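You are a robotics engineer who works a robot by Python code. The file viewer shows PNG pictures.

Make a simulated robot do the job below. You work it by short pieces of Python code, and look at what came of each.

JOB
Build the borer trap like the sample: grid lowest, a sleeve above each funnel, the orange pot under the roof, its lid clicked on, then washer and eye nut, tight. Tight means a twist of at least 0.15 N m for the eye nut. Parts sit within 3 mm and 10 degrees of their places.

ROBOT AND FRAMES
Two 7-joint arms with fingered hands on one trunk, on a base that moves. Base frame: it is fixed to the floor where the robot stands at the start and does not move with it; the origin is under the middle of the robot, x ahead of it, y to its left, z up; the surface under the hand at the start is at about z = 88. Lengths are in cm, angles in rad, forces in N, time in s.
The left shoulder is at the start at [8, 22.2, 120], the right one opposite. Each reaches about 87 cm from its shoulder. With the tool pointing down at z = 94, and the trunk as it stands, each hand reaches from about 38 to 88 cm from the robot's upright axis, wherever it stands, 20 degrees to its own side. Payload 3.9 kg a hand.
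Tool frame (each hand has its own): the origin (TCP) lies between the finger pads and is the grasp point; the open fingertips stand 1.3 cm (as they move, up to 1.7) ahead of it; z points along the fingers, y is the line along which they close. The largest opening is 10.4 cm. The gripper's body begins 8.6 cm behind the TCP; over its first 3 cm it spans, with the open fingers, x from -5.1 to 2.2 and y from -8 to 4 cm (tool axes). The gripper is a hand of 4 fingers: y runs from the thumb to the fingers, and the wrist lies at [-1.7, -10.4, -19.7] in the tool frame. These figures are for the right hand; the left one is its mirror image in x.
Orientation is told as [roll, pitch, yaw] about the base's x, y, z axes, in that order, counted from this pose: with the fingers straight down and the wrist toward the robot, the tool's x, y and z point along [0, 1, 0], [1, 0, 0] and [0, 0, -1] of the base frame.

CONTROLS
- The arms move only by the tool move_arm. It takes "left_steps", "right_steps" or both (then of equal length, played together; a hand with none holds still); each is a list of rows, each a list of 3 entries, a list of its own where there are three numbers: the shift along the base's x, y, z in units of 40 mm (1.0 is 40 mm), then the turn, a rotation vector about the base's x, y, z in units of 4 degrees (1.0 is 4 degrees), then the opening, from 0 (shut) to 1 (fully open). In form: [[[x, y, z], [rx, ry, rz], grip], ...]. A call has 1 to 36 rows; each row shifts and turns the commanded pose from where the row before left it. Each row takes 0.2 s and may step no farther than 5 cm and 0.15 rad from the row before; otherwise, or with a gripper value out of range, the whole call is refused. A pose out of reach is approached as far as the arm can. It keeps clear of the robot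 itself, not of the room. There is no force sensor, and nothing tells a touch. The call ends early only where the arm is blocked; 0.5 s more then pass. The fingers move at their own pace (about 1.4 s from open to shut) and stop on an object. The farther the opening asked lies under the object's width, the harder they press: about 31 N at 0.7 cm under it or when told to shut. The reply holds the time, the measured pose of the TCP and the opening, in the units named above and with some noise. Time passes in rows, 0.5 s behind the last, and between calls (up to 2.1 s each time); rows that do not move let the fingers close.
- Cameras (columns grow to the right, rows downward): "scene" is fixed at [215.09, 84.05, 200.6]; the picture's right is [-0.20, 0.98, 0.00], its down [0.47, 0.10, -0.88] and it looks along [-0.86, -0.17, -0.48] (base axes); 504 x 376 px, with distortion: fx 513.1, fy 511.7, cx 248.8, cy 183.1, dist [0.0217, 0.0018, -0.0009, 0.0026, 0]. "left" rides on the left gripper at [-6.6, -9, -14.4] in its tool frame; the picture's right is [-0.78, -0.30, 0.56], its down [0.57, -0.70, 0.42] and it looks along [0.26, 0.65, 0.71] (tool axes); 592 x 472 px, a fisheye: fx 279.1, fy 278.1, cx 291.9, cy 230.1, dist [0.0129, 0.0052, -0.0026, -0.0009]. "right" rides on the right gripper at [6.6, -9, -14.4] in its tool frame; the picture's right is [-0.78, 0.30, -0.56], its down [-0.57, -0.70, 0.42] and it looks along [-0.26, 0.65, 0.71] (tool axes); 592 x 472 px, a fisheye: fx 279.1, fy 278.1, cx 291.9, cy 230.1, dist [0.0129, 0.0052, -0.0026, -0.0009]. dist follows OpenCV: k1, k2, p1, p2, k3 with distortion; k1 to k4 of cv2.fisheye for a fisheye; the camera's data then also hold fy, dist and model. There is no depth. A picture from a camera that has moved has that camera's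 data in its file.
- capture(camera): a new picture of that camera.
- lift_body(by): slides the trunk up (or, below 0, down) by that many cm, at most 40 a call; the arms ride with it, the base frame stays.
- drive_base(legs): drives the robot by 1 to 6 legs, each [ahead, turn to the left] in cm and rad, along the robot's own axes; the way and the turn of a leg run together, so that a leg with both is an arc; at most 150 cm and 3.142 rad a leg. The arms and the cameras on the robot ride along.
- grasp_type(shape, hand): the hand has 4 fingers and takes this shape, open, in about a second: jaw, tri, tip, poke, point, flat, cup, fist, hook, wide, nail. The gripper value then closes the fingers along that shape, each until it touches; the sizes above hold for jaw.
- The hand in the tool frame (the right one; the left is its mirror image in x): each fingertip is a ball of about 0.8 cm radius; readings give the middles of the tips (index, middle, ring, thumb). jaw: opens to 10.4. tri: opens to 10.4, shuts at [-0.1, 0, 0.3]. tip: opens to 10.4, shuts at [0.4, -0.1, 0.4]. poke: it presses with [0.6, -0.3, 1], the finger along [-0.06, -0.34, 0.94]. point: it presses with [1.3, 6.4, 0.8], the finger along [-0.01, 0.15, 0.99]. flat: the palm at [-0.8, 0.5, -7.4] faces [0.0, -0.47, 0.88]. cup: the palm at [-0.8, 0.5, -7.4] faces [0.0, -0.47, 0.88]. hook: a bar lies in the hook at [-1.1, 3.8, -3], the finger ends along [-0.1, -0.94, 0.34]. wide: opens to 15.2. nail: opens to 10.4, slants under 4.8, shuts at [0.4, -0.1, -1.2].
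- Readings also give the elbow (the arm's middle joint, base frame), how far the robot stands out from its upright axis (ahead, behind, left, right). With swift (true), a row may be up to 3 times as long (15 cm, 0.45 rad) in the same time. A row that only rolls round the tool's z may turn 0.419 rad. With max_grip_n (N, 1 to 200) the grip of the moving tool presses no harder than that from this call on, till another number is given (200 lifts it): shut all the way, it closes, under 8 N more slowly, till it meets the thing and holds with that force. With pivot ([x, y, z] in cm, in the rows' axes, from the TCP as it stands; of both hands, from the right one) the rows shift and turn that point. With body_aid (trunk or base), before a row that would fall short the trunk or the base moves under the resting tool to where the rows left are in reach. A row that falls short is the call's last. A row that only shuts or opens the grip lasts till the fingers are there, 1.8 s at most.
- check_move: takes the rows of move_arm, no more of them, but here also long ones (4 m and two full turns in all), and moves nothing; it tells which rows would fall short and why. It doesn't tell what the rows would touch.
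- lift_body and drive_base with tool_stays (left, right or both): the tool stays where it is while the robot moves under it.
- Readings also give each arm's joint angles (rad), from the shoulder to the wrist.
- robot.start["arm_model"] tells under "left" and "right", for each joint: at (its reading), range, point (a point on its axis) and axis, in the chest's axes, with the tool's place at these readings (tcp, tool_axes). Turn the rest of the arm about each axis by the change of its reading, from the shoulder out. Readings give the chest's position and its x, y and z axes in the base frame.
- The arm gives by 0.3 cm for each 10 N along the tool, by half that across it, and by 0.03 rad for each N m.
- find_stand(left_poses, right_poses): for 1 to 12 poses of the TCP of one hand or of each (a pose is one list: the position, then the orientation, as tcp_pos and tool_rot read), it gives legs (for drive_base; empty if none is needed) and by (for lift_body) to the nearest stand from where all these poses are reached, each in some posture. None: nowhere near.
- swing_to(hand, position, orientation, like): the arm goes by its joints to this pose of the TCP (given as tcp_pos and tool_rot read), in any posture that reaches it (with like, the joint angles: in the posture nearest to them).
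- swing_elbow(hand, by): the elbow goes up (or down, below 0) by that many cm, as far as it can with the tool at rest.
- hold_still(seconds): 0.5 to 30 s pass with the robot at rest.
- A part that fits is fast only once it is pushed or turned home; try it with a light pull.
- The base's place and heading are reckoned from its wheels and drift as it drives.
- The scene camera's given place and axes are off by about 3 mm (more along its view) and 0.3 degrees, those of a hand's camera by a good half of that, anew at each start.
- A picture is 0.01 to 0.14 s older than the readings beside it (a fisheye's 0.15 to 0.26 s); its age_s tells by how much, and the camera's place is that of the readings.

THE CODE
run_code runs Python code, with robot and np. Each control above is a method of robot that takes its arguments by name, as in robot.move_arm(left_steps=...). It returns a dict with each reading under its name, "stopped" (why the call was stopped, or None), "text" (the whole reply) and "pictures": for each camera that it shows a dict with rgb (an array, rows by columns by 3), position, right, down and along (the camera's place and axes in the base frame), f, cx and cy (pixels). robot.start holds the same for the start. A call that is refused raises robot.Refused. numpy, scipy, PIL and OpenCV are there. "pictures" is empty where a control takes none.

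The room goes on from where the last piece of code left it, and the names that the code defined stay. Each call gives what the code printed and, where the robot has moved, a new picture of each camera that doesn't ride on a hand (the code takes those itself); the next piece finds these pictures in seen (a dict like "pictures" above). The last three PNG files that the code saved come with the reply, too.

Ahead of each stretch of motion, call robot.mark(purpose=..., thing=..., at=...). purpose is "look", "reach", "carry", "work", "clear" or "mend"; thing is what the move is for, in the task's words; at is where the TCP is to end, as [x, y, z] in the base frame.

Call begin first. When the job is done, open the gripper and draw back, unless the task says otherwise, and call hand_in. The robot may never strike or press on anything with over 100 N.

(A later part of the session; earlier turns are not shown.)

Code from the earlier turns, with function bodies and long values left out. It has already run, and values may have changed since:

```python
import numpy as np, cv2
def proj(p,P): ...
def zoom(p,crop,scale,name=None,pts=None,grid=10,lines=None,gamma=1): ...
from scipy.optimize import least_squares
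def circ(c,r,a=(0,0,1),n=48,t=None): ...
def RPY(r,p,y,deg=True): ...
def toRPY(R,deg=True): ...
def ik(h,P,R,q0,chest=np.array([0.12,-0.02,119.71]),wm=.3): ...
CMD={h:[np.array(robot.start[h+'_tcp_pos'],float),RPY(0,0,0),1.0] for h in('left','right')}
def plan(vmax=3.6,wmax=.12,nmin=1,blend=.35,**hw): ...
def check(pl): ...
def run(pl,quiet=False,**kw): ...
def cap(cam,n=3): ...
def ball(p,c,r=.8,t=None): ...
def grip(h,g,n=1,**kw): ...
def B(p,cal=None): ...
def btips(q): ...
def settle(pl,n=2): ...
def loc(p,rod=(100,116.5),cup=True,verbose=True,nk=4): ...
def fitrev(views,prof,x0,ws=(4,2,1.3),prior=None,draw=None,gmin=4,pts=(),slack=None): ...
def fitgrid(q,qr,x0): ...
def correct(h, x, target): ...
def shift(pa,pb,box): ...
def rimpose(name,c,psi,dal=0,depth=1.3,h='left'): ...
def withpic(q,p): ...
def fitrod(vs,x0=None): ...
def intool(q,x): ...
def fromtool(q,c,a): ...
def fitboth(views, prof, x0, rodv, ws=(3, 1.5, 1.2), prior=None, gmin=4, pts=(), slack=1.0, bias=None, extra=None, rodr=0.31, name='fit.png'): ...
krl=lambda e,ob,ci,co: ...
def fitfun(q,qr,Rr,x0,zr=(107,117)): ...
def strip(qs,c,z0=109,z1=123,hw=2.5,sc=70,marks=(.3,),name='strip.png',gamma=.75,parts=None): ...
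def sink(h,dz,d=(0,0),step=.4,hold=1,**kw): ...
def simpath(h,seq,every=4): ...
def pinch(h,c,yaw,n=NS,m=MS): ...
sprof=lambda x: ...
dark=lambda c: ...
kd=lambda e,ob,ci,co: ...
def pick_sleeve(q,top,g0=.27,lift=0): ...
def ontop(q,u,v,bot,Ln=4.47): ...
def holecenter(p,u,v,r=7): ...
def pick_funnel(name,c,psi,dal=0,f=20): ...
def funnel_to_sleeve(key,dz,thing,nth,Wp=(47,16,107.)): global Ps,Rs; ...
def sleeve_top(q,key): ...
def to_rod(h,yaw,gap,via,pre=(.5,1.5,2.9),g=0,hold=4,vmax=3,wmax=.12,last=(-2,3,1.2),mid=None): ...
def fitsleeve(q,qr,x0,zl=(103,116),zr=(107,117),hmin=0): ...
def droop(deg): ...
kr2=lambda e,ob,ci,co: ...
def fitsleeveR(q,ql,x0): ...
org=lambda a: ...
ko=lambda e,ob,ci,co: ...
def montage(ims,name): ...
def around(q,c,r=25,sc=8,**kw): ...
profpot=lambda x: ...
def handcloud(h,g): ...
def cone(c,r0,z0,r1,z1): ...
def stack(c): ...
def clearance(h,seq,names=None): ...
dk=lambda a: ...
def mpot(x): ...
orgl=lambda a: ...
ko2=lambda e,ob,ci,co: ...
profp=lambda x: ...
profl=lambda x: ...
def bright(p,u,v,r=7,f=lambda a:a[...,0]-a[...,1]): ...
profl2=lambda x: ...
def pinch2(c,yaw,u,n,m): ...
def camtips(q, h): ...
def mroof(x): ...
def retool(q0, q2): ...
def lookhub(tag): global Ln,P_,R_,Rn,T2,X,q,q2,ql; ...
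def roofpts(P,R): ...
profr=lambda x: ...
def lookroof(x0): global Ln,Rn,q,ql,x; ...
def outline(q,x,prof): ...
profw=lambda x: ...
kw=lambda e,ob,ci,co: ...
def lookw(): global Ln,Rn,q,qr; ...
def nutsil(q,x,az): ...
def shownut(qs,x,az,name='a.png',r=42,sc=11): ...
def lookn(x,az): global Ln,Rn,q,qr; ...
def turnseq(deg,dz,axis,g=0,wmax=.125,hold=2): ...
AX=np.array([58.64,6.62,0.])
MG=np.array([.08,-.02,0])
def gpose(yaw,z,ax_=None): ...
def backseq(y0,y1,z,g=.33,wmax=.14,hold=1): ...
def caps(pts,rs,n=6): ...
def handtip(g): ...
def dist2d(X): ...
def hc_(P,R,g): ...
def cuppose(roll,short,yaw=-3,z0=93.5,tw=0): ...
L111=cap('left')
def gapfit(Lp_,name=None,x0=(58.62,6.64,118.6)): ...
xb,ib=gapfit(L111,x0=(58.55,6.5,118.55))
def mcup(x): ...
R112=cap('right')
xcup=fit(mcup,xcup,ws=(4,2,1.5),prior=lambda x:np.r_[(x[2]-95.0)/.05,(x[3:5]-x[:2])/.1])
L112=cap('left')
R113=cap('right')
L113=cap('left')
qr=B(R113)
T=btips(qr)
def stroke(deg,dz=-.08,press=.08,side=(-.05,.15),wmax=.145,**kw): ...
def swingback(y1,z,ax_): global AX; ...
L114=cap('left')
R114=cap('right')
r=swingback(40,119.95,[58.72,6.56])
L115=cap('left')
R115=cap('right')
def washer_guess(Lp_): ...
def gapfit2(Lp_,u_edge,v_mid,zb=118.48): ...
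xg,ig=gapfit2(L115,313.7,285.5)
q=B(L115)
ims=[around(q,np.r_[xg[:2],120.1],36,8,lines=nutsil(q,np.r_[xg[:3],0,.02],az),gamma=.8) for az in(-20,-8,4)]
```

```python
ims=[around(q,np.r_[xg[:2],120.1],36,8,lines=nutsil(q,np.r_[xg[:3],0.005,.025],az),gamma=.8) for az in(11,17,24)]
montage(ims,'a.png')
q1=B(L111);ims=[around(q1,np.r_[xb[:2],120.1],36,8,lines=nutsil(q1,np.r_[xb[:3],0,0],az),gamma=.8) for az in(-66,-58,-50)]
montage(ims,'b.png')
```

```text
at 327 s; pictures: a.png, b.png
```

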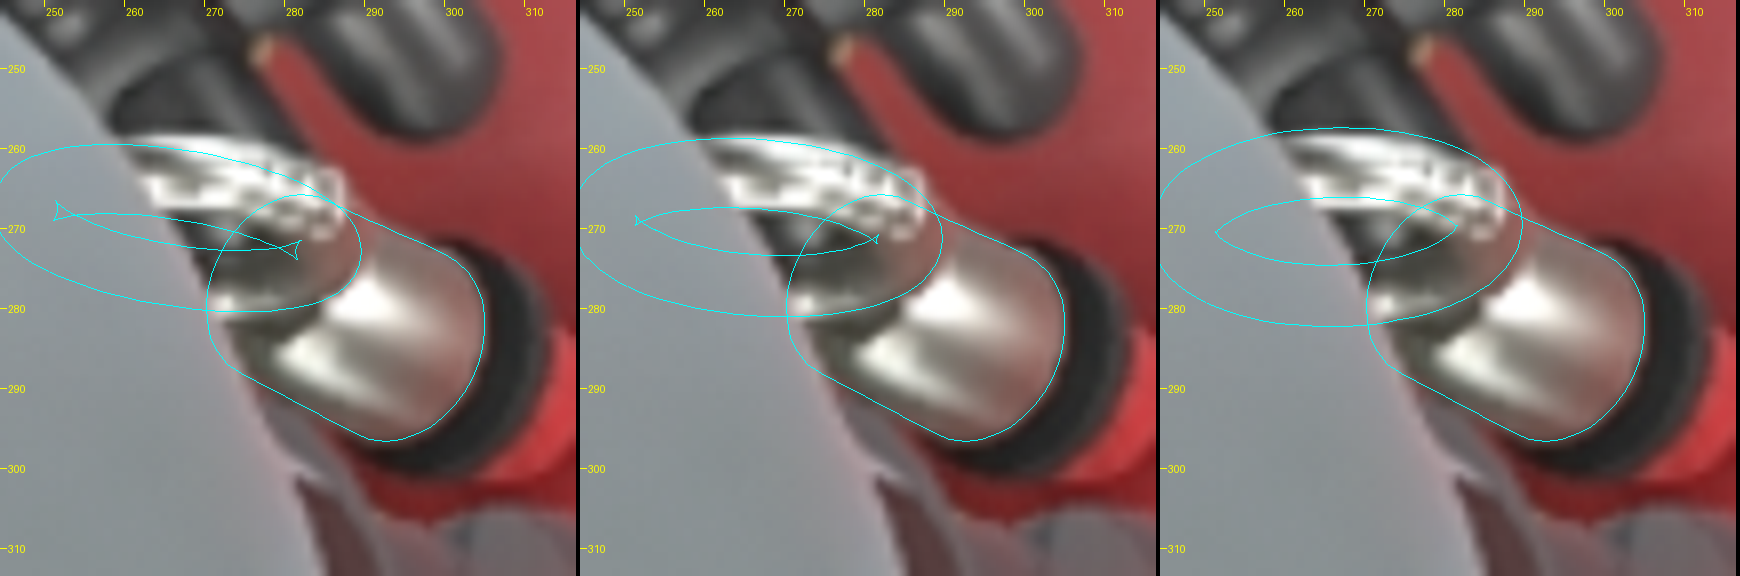

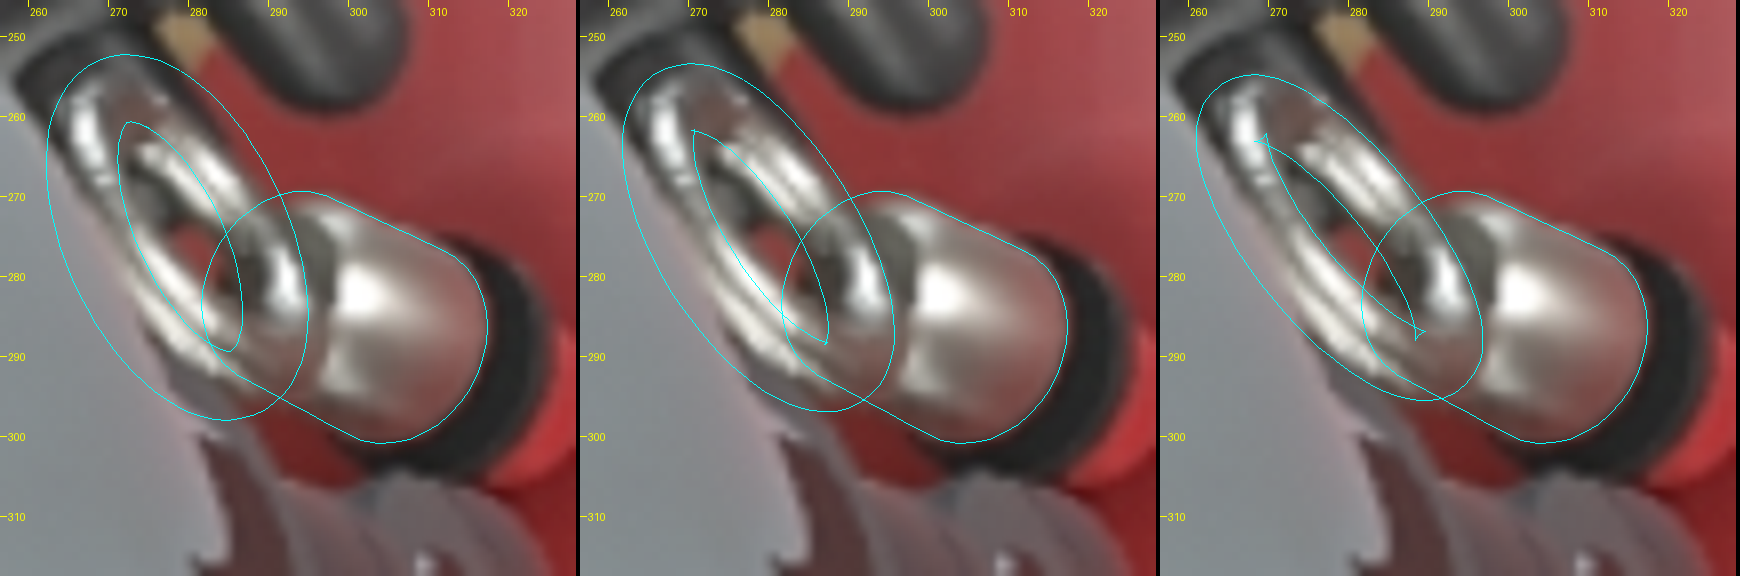

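```python
MG=np.array([.1,0,0])
Pt,Rt=gpose(22,122.76,np.array([59.0,7.42]));Pt=Pt-(B(L115)['P']-CMD['left'][0])*[1,1,0];print(Pt)
robot.mark(purpose='reach',thing='eye nut',at=[float(v) for v in Pt])
r=run(settle(plan(vmax=1.1,left=[(Pt,Rt,.24)]),3))
L116=cap('left');q=B(L116);T=btips(q);print(r['left_fingertips'],T[[0,1,3]])
def ringview(Lp_,x,az,name='a.png'):
    q=B(Lp_);T=btips(q);x=np.array(x,float);ln=nutsil(q,x,az);ln[:2]=nutsil(q,x-[0,0,.08,0,0],az)[:2]
    montage([zoom(q,(265,235,355,330),9,lines=ln+[circ(np.r_[x[:2],117.78],1.1)]+[ball(q,t,.7) for t in T[[0,1,3]]],gamma=.8),zoom(q,(265,235,355,330),9,gamma=.8)],name)
ringview(L116,np.r_[xg[:3],.005,.025],22)
```

```text
[ 59.1    7.32 122.76]
left t 328.3 pos [ 59.12   7.19 122.53] rpy [-0.11  0.17 21.54] w 2.57 err [ 0.02 -0.13 -0.23] [-0.17  0.12 -0.46] q [ 1.9   1.   -1.33  1.85  1.41 -1.66  1.59]
[[-0.85, 2.11, 0.49], [1.16, 1.97, 0.35], [2.99, -0.69, -5.45], [0.05, -2.14, 0.27]] [[ 61.33   7.24 122.12]
 [ 60.46   9.06 122.26]
 [ 57.05   6.51 122.35]]
at 328 s; pictures: scene, a.png
```

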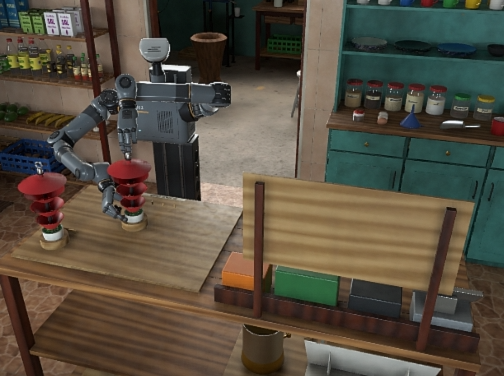

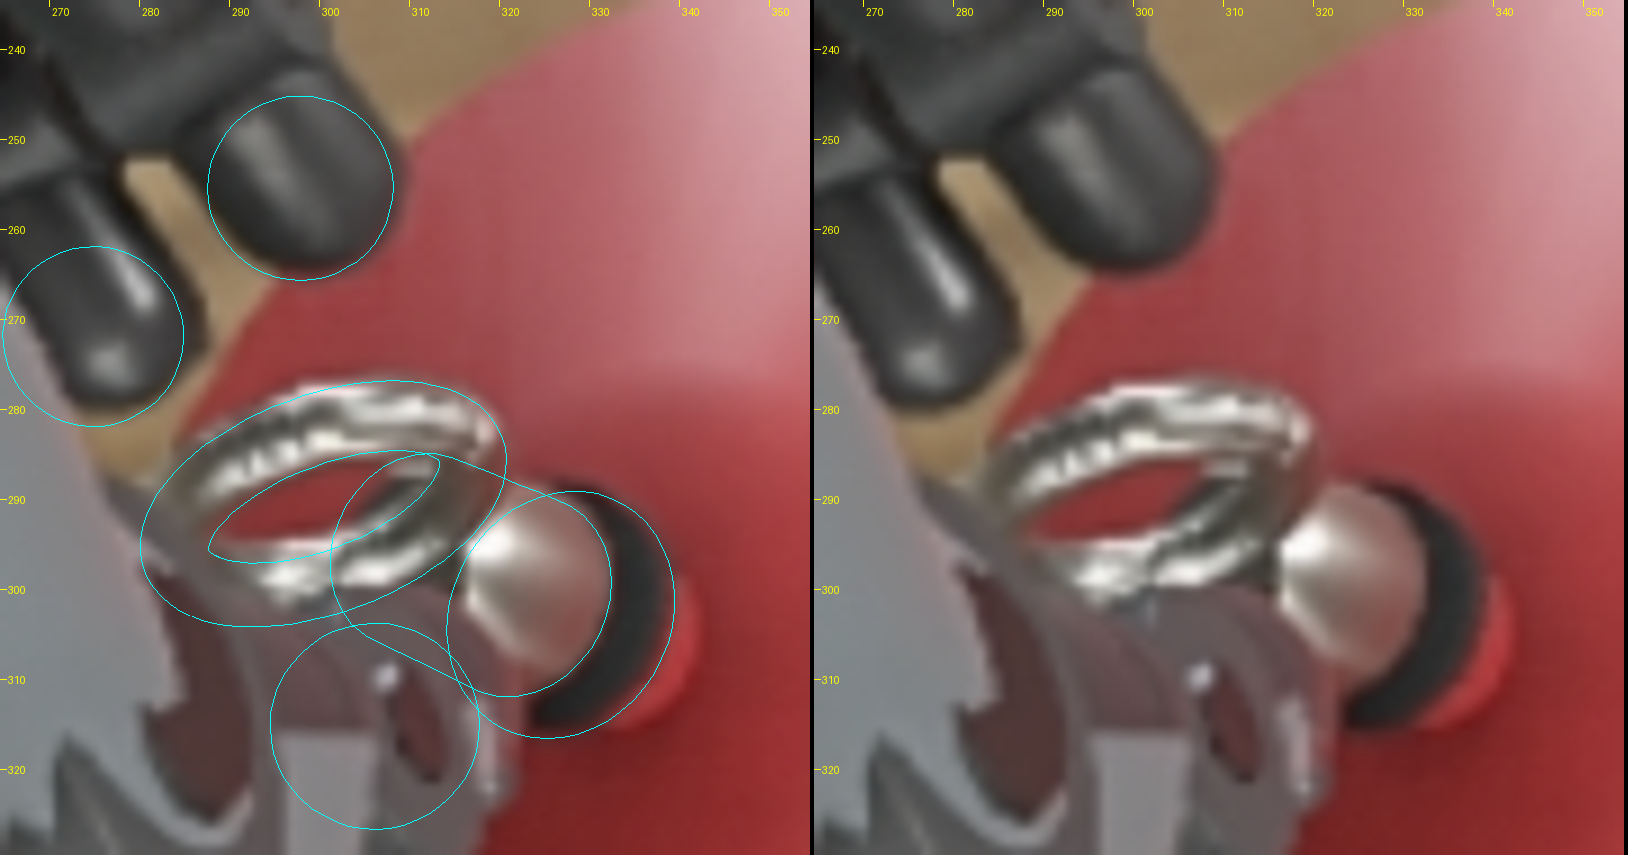

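```python
P,R,_=CMD['left'];P=P+[-.03,.08,0]
r=run({'left':[(P,R,0)]*5},max_grip_n=10)
L117=cap('left');R117=cap('right');q=B(L117);print(r['left_fingertips'],btips(q)[[0,1,3]])
ringview(L117,np.r_[xg[:3],.005,.025],22)
```

```text
left t 331.4 pos [ 58.92   7.36 122.59] rpy [-0.11  0.17 21.54] w 0.07 err [-0.15 -0.04 -0.17] [-0.17  0.12 -0.46] q [ 1.9   1.01 -1.33  1.86  1.41 -1.66  1.59]
[[-0.67, 0.62, 0.4], [1.09, 0.73, 0.29], [3.05, -0.41, -6.49], [0.0, -0.96, 0.3]] [[ 59.75   6.95 122.14]
 [ 59.21   8.63 122.24]
 [ 58.04   6.99 122.24]]
at 331 s; pictures: scene, a.png
```

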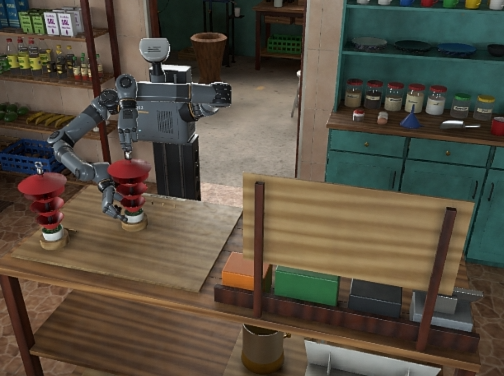

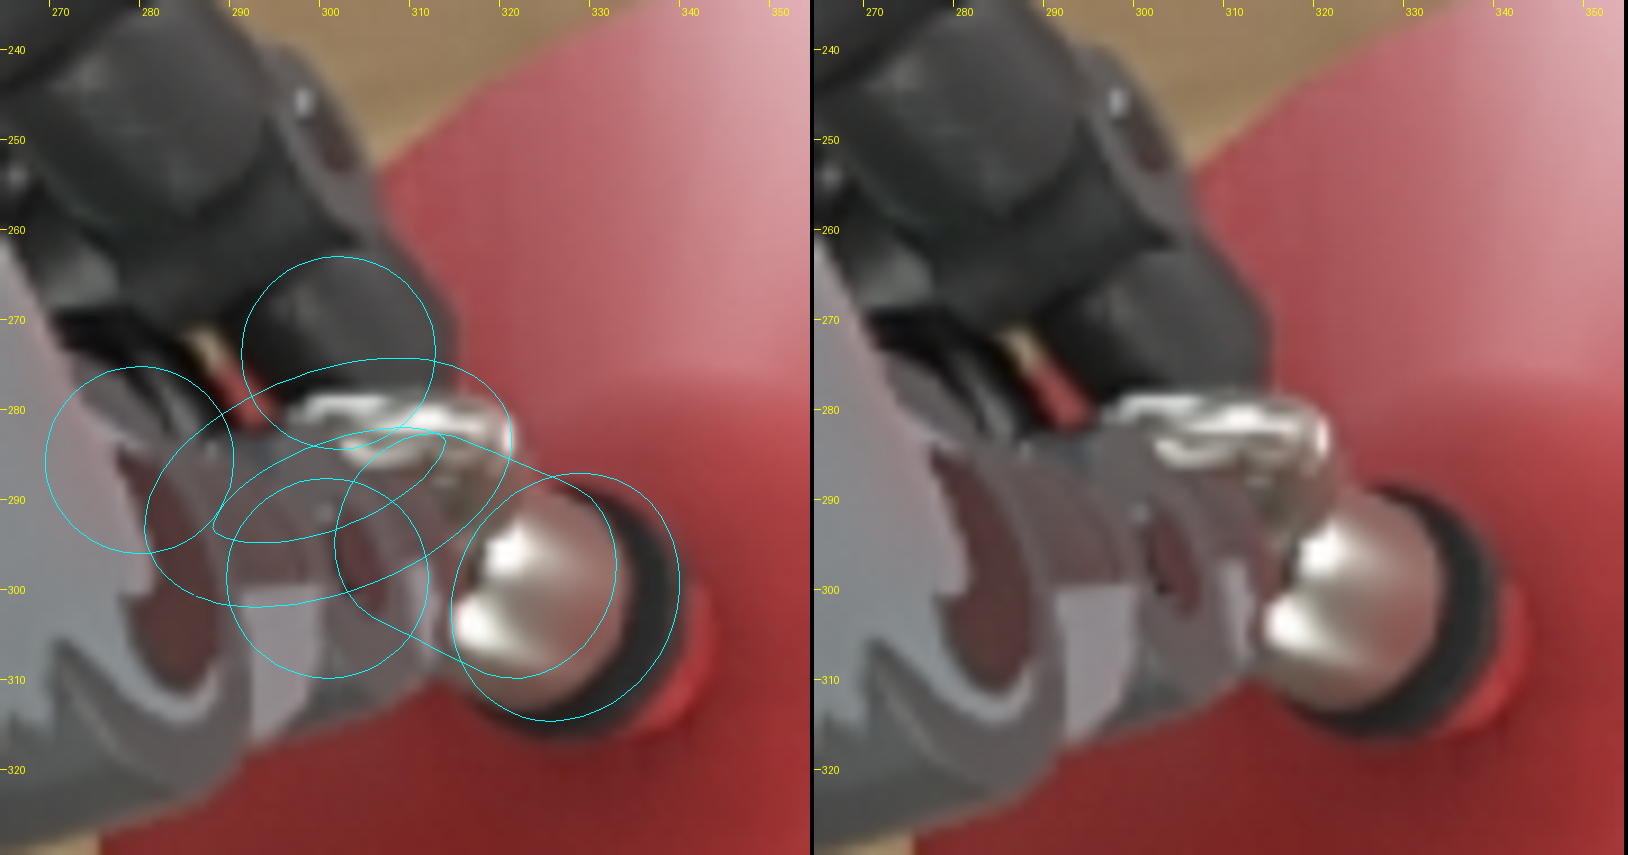

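```python
r=stroke(-144,dz=-.06,press=0,side=(-.1,0))
L118=cap('left');R118=cap('right');print(r['left_fingertips'],r['right_fingertips'])
montage([zoom(k,(265,235,355,330),9,gamma=.7) for k in(L117,L118)],'a.png')
montage([zoom(k,(130,150,330,390),3,gamma=.8,grid=20) for k in(R117,R118)],'b.png')
qq=np.array(L117['rd']['left_joint angles'])
for yaw in(30,40,50,58):
    qq,e,mg=ik('left',np.array([59,7.3,122.7]),RPY(0,0,yaw),qq,wm=.15);print(yaw,qq,round(e,2),round(mg,2))
```

```text
left t 335.7 pos [ 58.85   7.71 122.58] rpy [   0.06    0.11 -122.38] w 0.0 err [-0.01  0.16 -0.12] [ 0.07 -0.11 -0.38] q [ 1.69  0.72 -0.88  1.01  2.21 -1.9  -1.18]
[[-0.73, 0.4, 0.39], [1.09, 0.45, 0.21], [3.05, -0.41, -6.49], [-0.06, -0.7, 0.22]] [[1.04, 3.19, 0.43], [-1.1, -0.19, -5.71], [-3.02, -0.49, -6.36], [-0.21, -3.81, 0.25]]
30 [ 2.11  0.98 -1.58  1.82  1.54 -1.61  1.73] 0.0 0.4
40 [ 2.28  0.9  -1.78  1.76  1.68 -1.58  1.87] 0.0 0.42
50 [ 2.41  0.79 -1.94  1.67  1.84 -1.57  1.98] 0.0 0.43
58 [ 2.48  0.7  -2.05  1.59  1.97 -1.57  2.04] 0.0 0.43
at 336 s; pictures: scene, a.png, b.png
```

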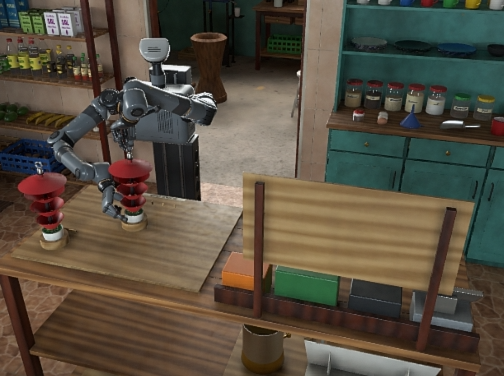

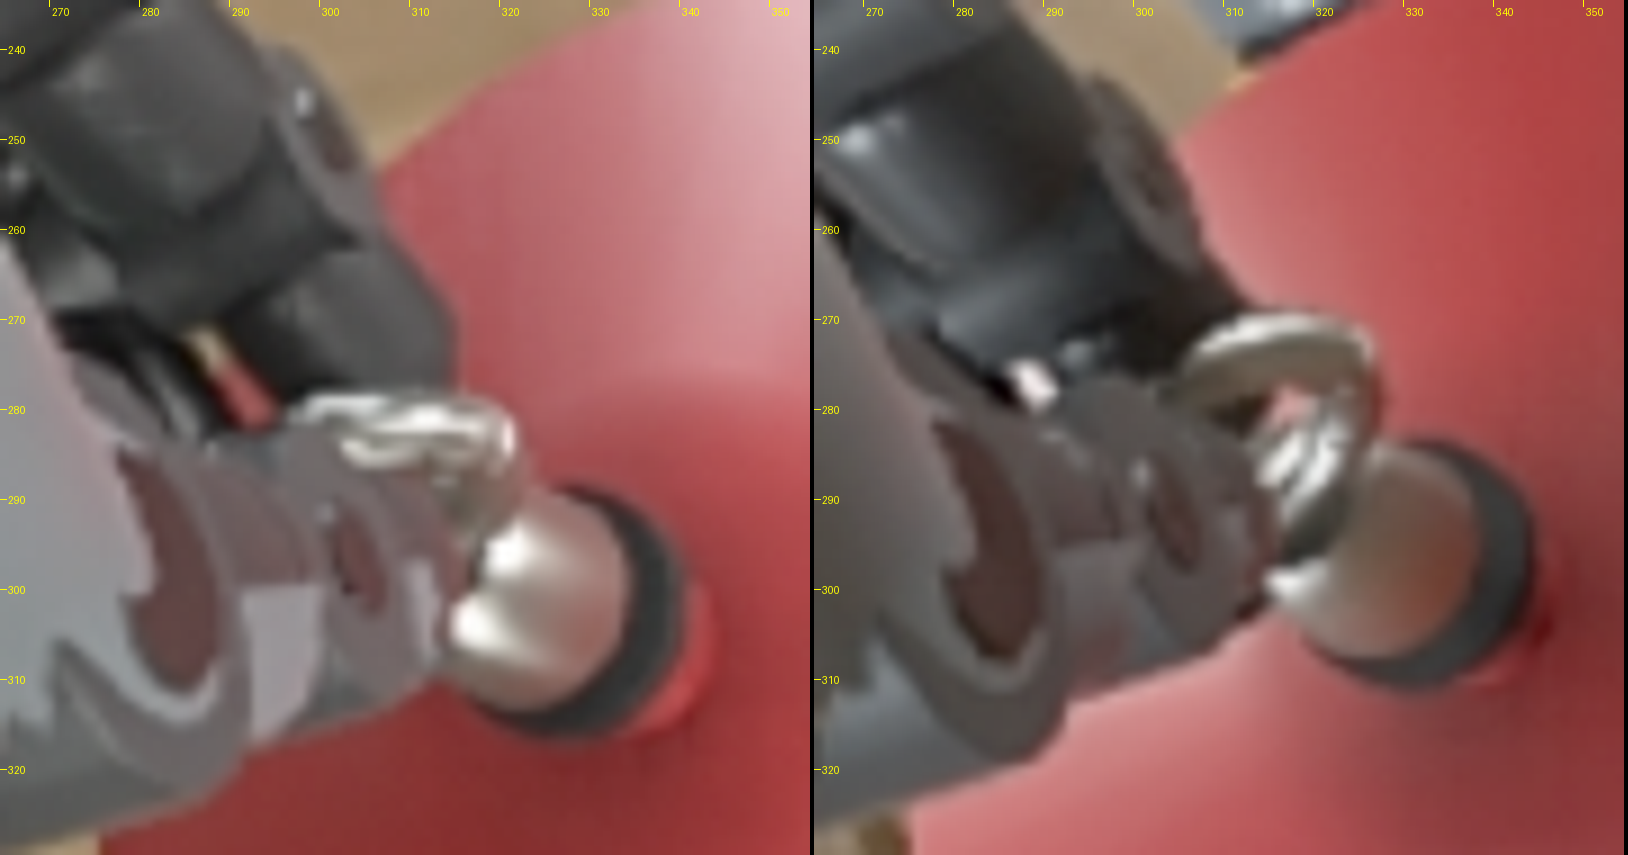

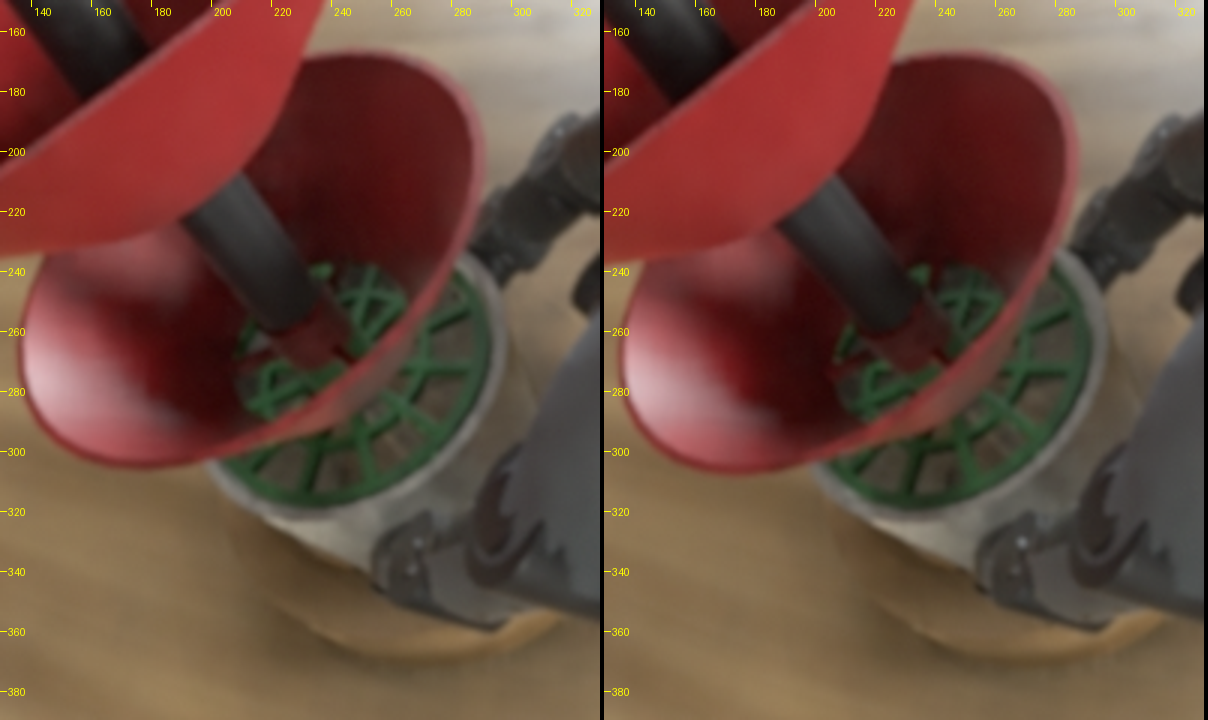

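```python
def swingback(y1,z,ax_,g=.42,gend=.26):
    global AX
    P,R,_=CMD['left'];y0=toRPY(R)[2]
    robot.mark(purpose='reach',thing='eye nut',at=[float(ax_[0]),float(ax_[1]),float(z)])
    P1=np.r_[P[:2],z];run({'left':[(P1,R,.25),(P1,R,g)]},quiet=True)
    sv=AX;AX=np.r_[ax_[:2],0];sq=backseq(y0,y1,z,g=g,wmax=.148,hold=2);AX=sv
    sq=sq[:-4]+[(p,R_,gg) for (p,R_,_),gg in zip(sq[-4:],(.36,gend,gend,gend))]
    pl={'left':sq};c=check(pl)
    return run(pl) if 'every row' in c['text'] else None
q=B(L118);xg2,ig=gapfit2(L118,345,297);montage([around(q,np.r_[xg2[:2],120.1],36,8,lines=nutsil(q,np.r_[xg2[:2],118.4,0.005,.025],az),gamma=.7) for az in(-122,-105,-88)],'b.png')
r=swingback(55,122.7,[58.95,7.55])
L119=cap('left');R119=cap('right');ringview(L119,np.r_[58.95,7.5,118.45,.005,.025],70)
```

```text
axis [58.39  7.77] nut bottom 118.462 gap 0.332
rows 25 every row is in reach
left fingertips at the last pose, as now bent (base frame): [[61.5, 9.4, 122.2], [59.8, 10.5, 122.2], [56.1, 8.6, 128.0], [57.2, 4.9, 122.3]]
left t 343.2 pos [ 58.95   7.53 122.65] rpy [-0.11  0.   54.55] w 2.54 err [-0.08  0.04 -0.05] [-0.07 -0.09 -0.45] q [ 2.14  0.83 -1.61  1.65  1.65 -1.83  2.07]
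at 343 s; pictures: scene, b.png, a.png
```

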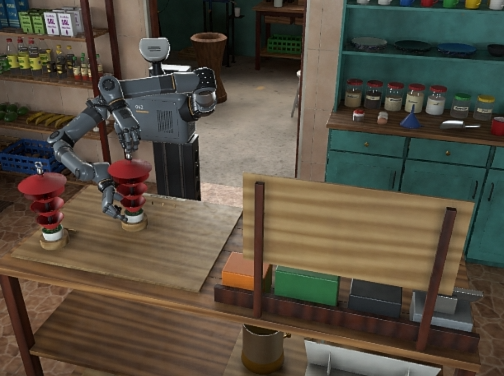

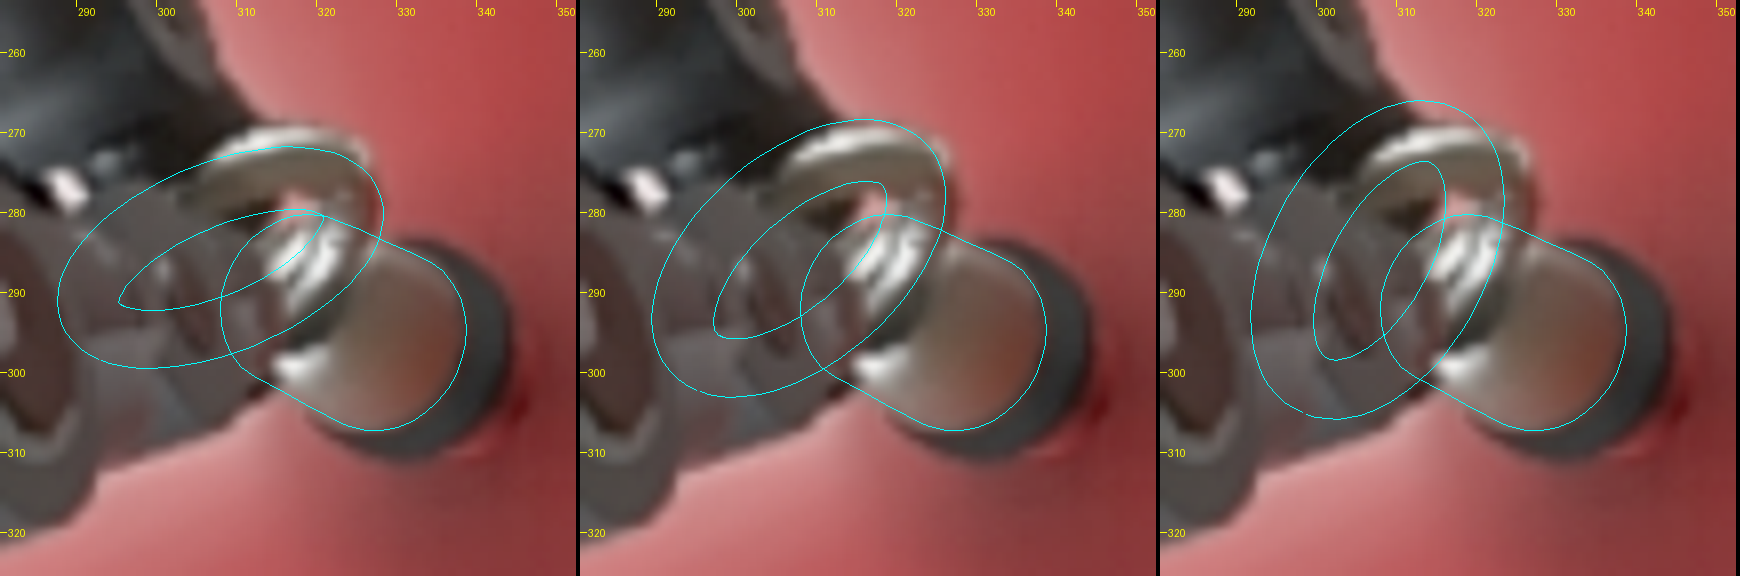

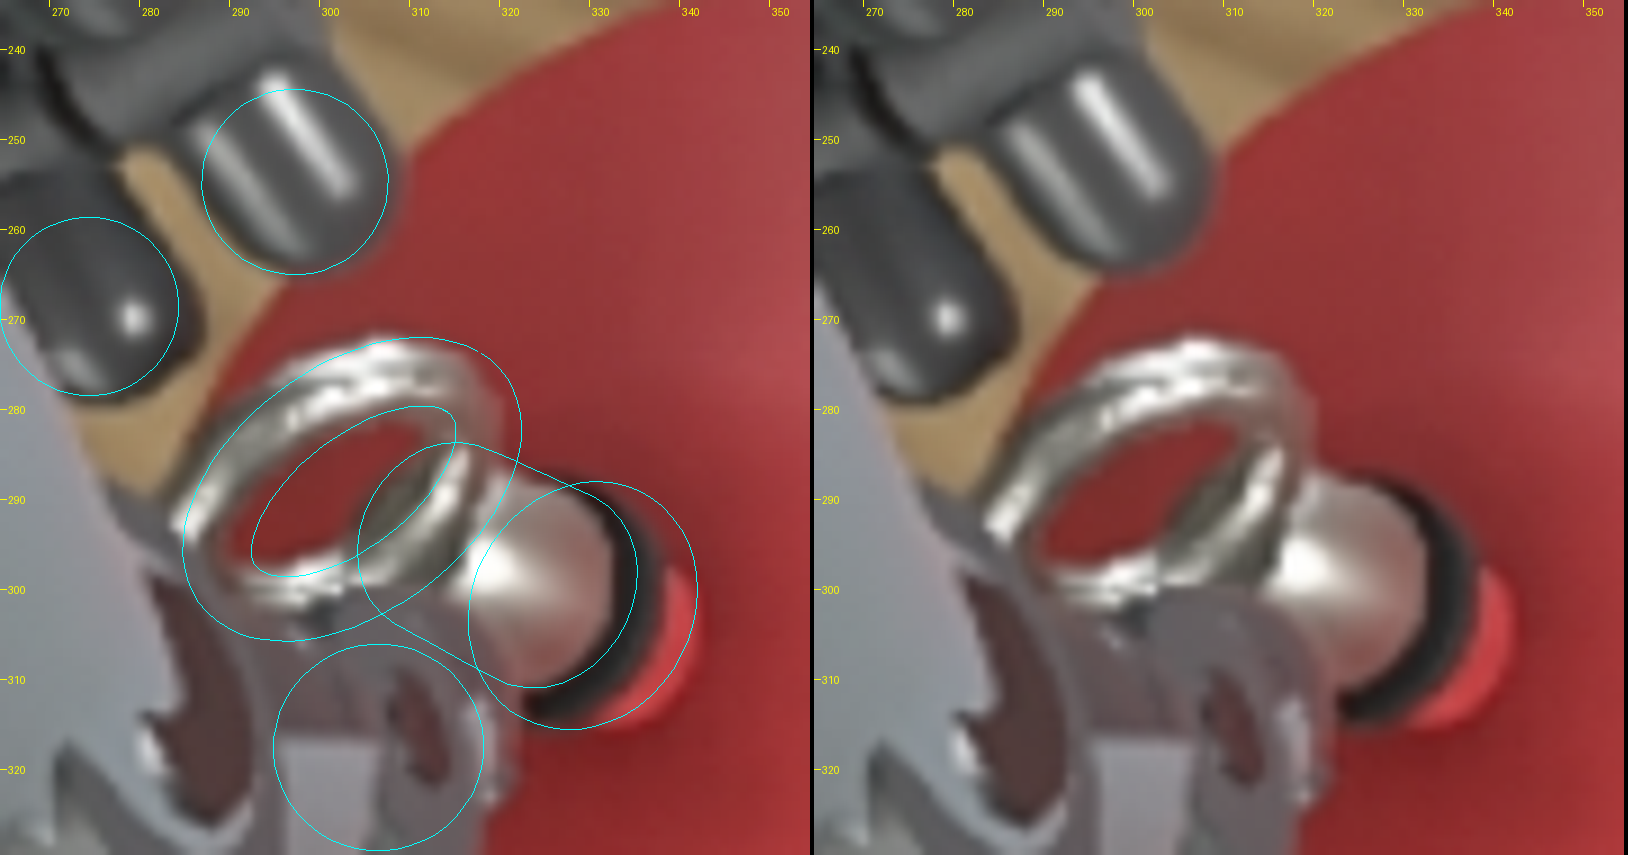

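```python
def nutfit(Lp_,u_edge,v_mid,zb):
    xg,ig=gapfit2(Lp_,u_edge,v_mid,zb);q=B(Lp_);c=np.r_[xg[:2],122.2]+np.r_[(xg[:2]-[58.64,6.6])*.15,0]
    t=q['R'].T@(c-q['P']);print('ring top in tool',t);return xg,ig,q['R']@np.r_[t[:2]-[.12,-.1],0]
xg,ig,dv=nutfit(L119,338.5,300,118.45);ig.save('c.png');print(dv)
P,R,_=CMD['left'];P=P+np.clip(dv,-.3,.3)*[.7,.7,0]+[0,0,-.08]
robot.mark(purpose='work',thing='eye nut',at=[float(v) for v in P])
r=run({'left':[(P,R,0)]*4},max_grip_n=12)
L120=cap('left');print(r['left_fingertips'])
r=stroke(-177,dz=-.06,press=0,side=(0,-.1))
L121=cap('left');R121=cap('right');print(r['left_fingertips'],r['right_fingertips'])
montage([zoom(k,(265,235,355,330),9,gamma=.7) for k in(L120,L121)],'a.png')
montage([zoom(k,(130,150,330,390),3,gamma=.8,grid=20) for k in(R119,R121)],'b.png')
```

```text
axis [58.81  7.76] nut bottom 118.327 gap 0.197
ring top in tool [0.3  0.27 0.44]
[ 0.07  0.41 -0.  ]
left t 344.5 pos [ 59.02   7.69 122.55] rpy [ 0.    0.   54.55] w 0.22 err [-0.06 -0.01 -0.07] [ 0.    0.   -0.45] q [ 2.17  0.83 -1.65  1.65  1.67 -1.8   2.06]
[[-0.8, 0.8, 0.42], [1.03, 0.42, 0.35], [2.89, -0.7, -5.49], [0.04, -1.25, 0.32]]
left t 349.8 pos [ 58.89   7.77 122.47] rpy [  -0.06   -0.06 -122.61] w 0.0 err [-0.03  0.07 -0.09] [-0.02  0.08 -0.61] q [ 1.75  0.75 -1.03  0.98  2.32 -1.86 -1.24]
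[[-0.62, 0.43, 0.37], [1.08, 0.06, 0.21], [2.99, -0.34, -6.41], [-0.31, -0.63, 0.19]] [[0.95, 3.11, 0.36], [-1.1, -0.19, -5.71], [-3.02, -0.49, -6.36], [-0.05, -3.76, 0.32]]
at 350 s; pictures: scene, c.png, a.png, b.png
```

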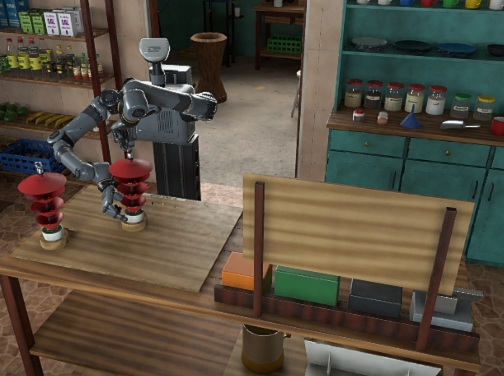

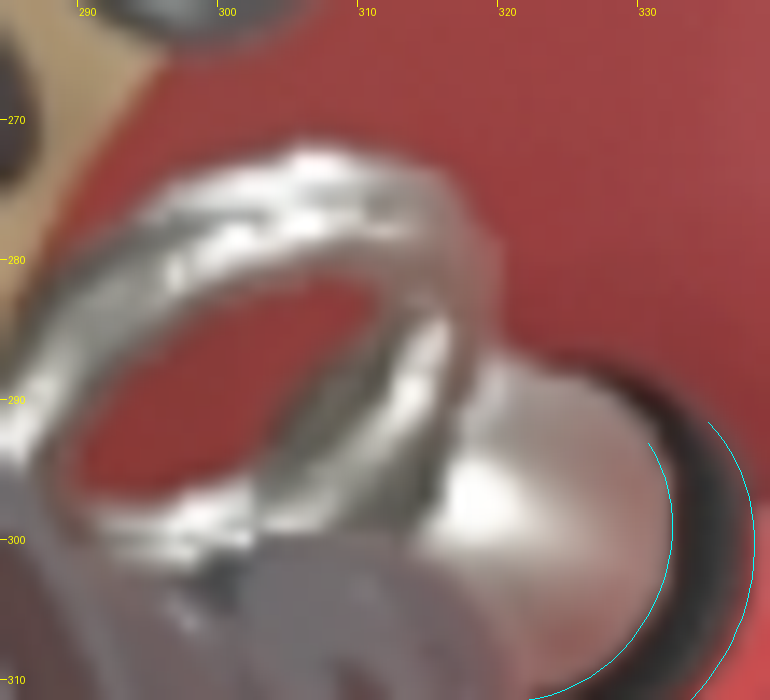

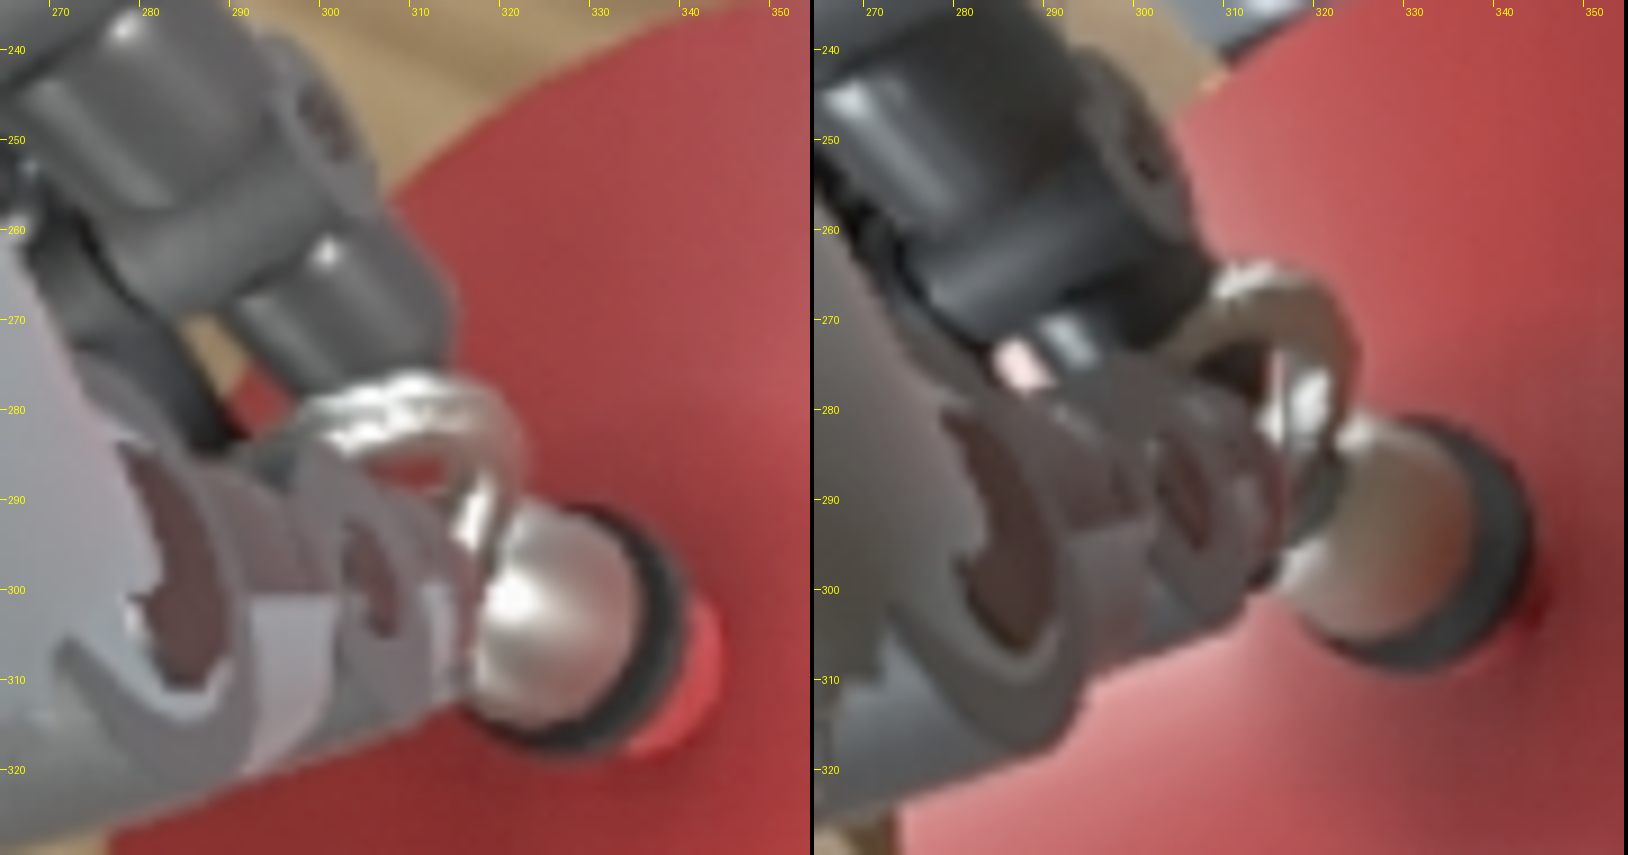

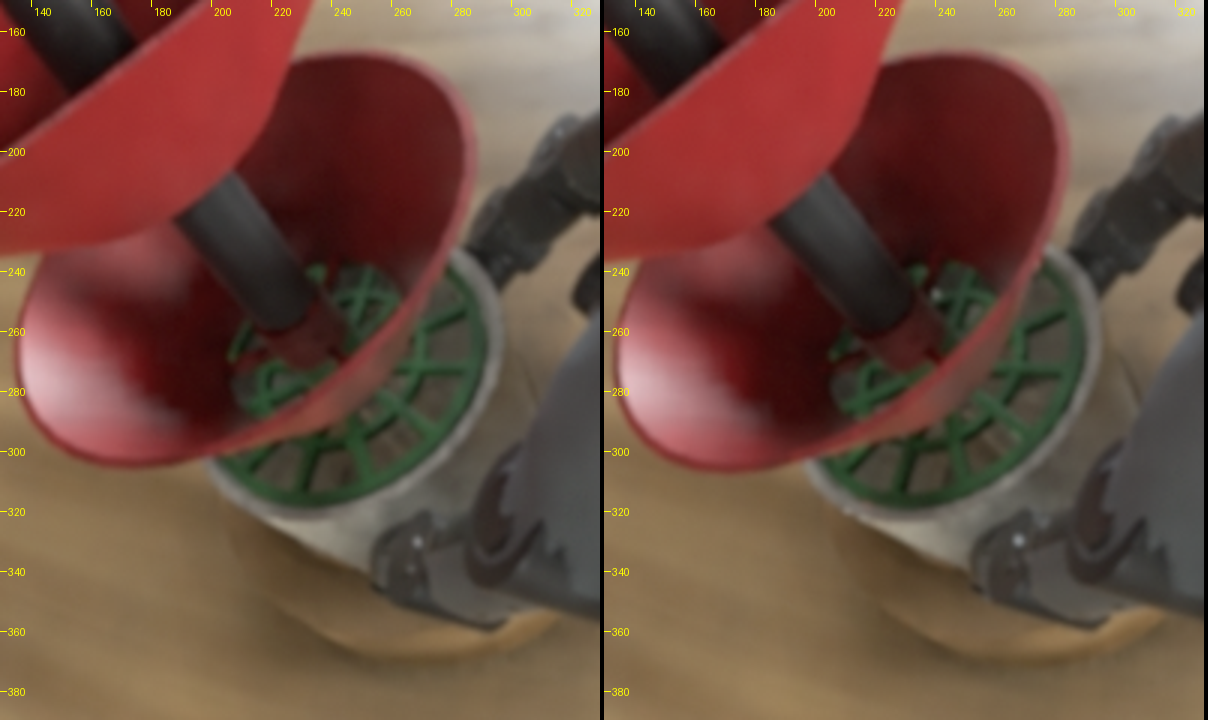

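```python
q=B(L121);xg2,ig2=gapfit2(L121,344.5,294.5,118.35);montage([around(q,np.r_[xg2[:2],120.1],36,8,lines=nutsil(q,np.r_[xg2[:2],118.27,0.0,.04],az),gamma=.7) for az in(-105,-92,-80)],'b.png')
# the ring's face now points near -92 = +88 degrees: the other face is met by a short swing only
P,R,_=CMD['left']
robot.mark(purpose='reach',thing='eye nut',at=[58.7,7.9,122.5])
r=run({'left':[(P,R,.25),(P,R,.42),(P,R,.42)]})
L122=cap('left');R122=cap('right');ringview(L122,np.r_[xg2[:2],118.35,0,.04],-92)
print(r['left_fingertips'])
```

```text
axis [58.32  7.9 ] nut bottom 118.491 gap 0.361
left t 351.9 pos [ 58.93   7.72 122.43] rpy [  -0.17    0.06 -122.61] w 4.17 err [ 0.01  0.02 -0.13] [ 0.14  0.11 -0.61] q [ 1.76  0.74 -1.03  0.98  2.32 -1.86 -1.23]
[[-0.97, 3.01, 0.37], [1.12, 3.0, 0.43], [2.99, -0.69, -5.43], [0.0, -2.97, 0.33]]
at 352 s; pictures: scene, b.png, a.png
```

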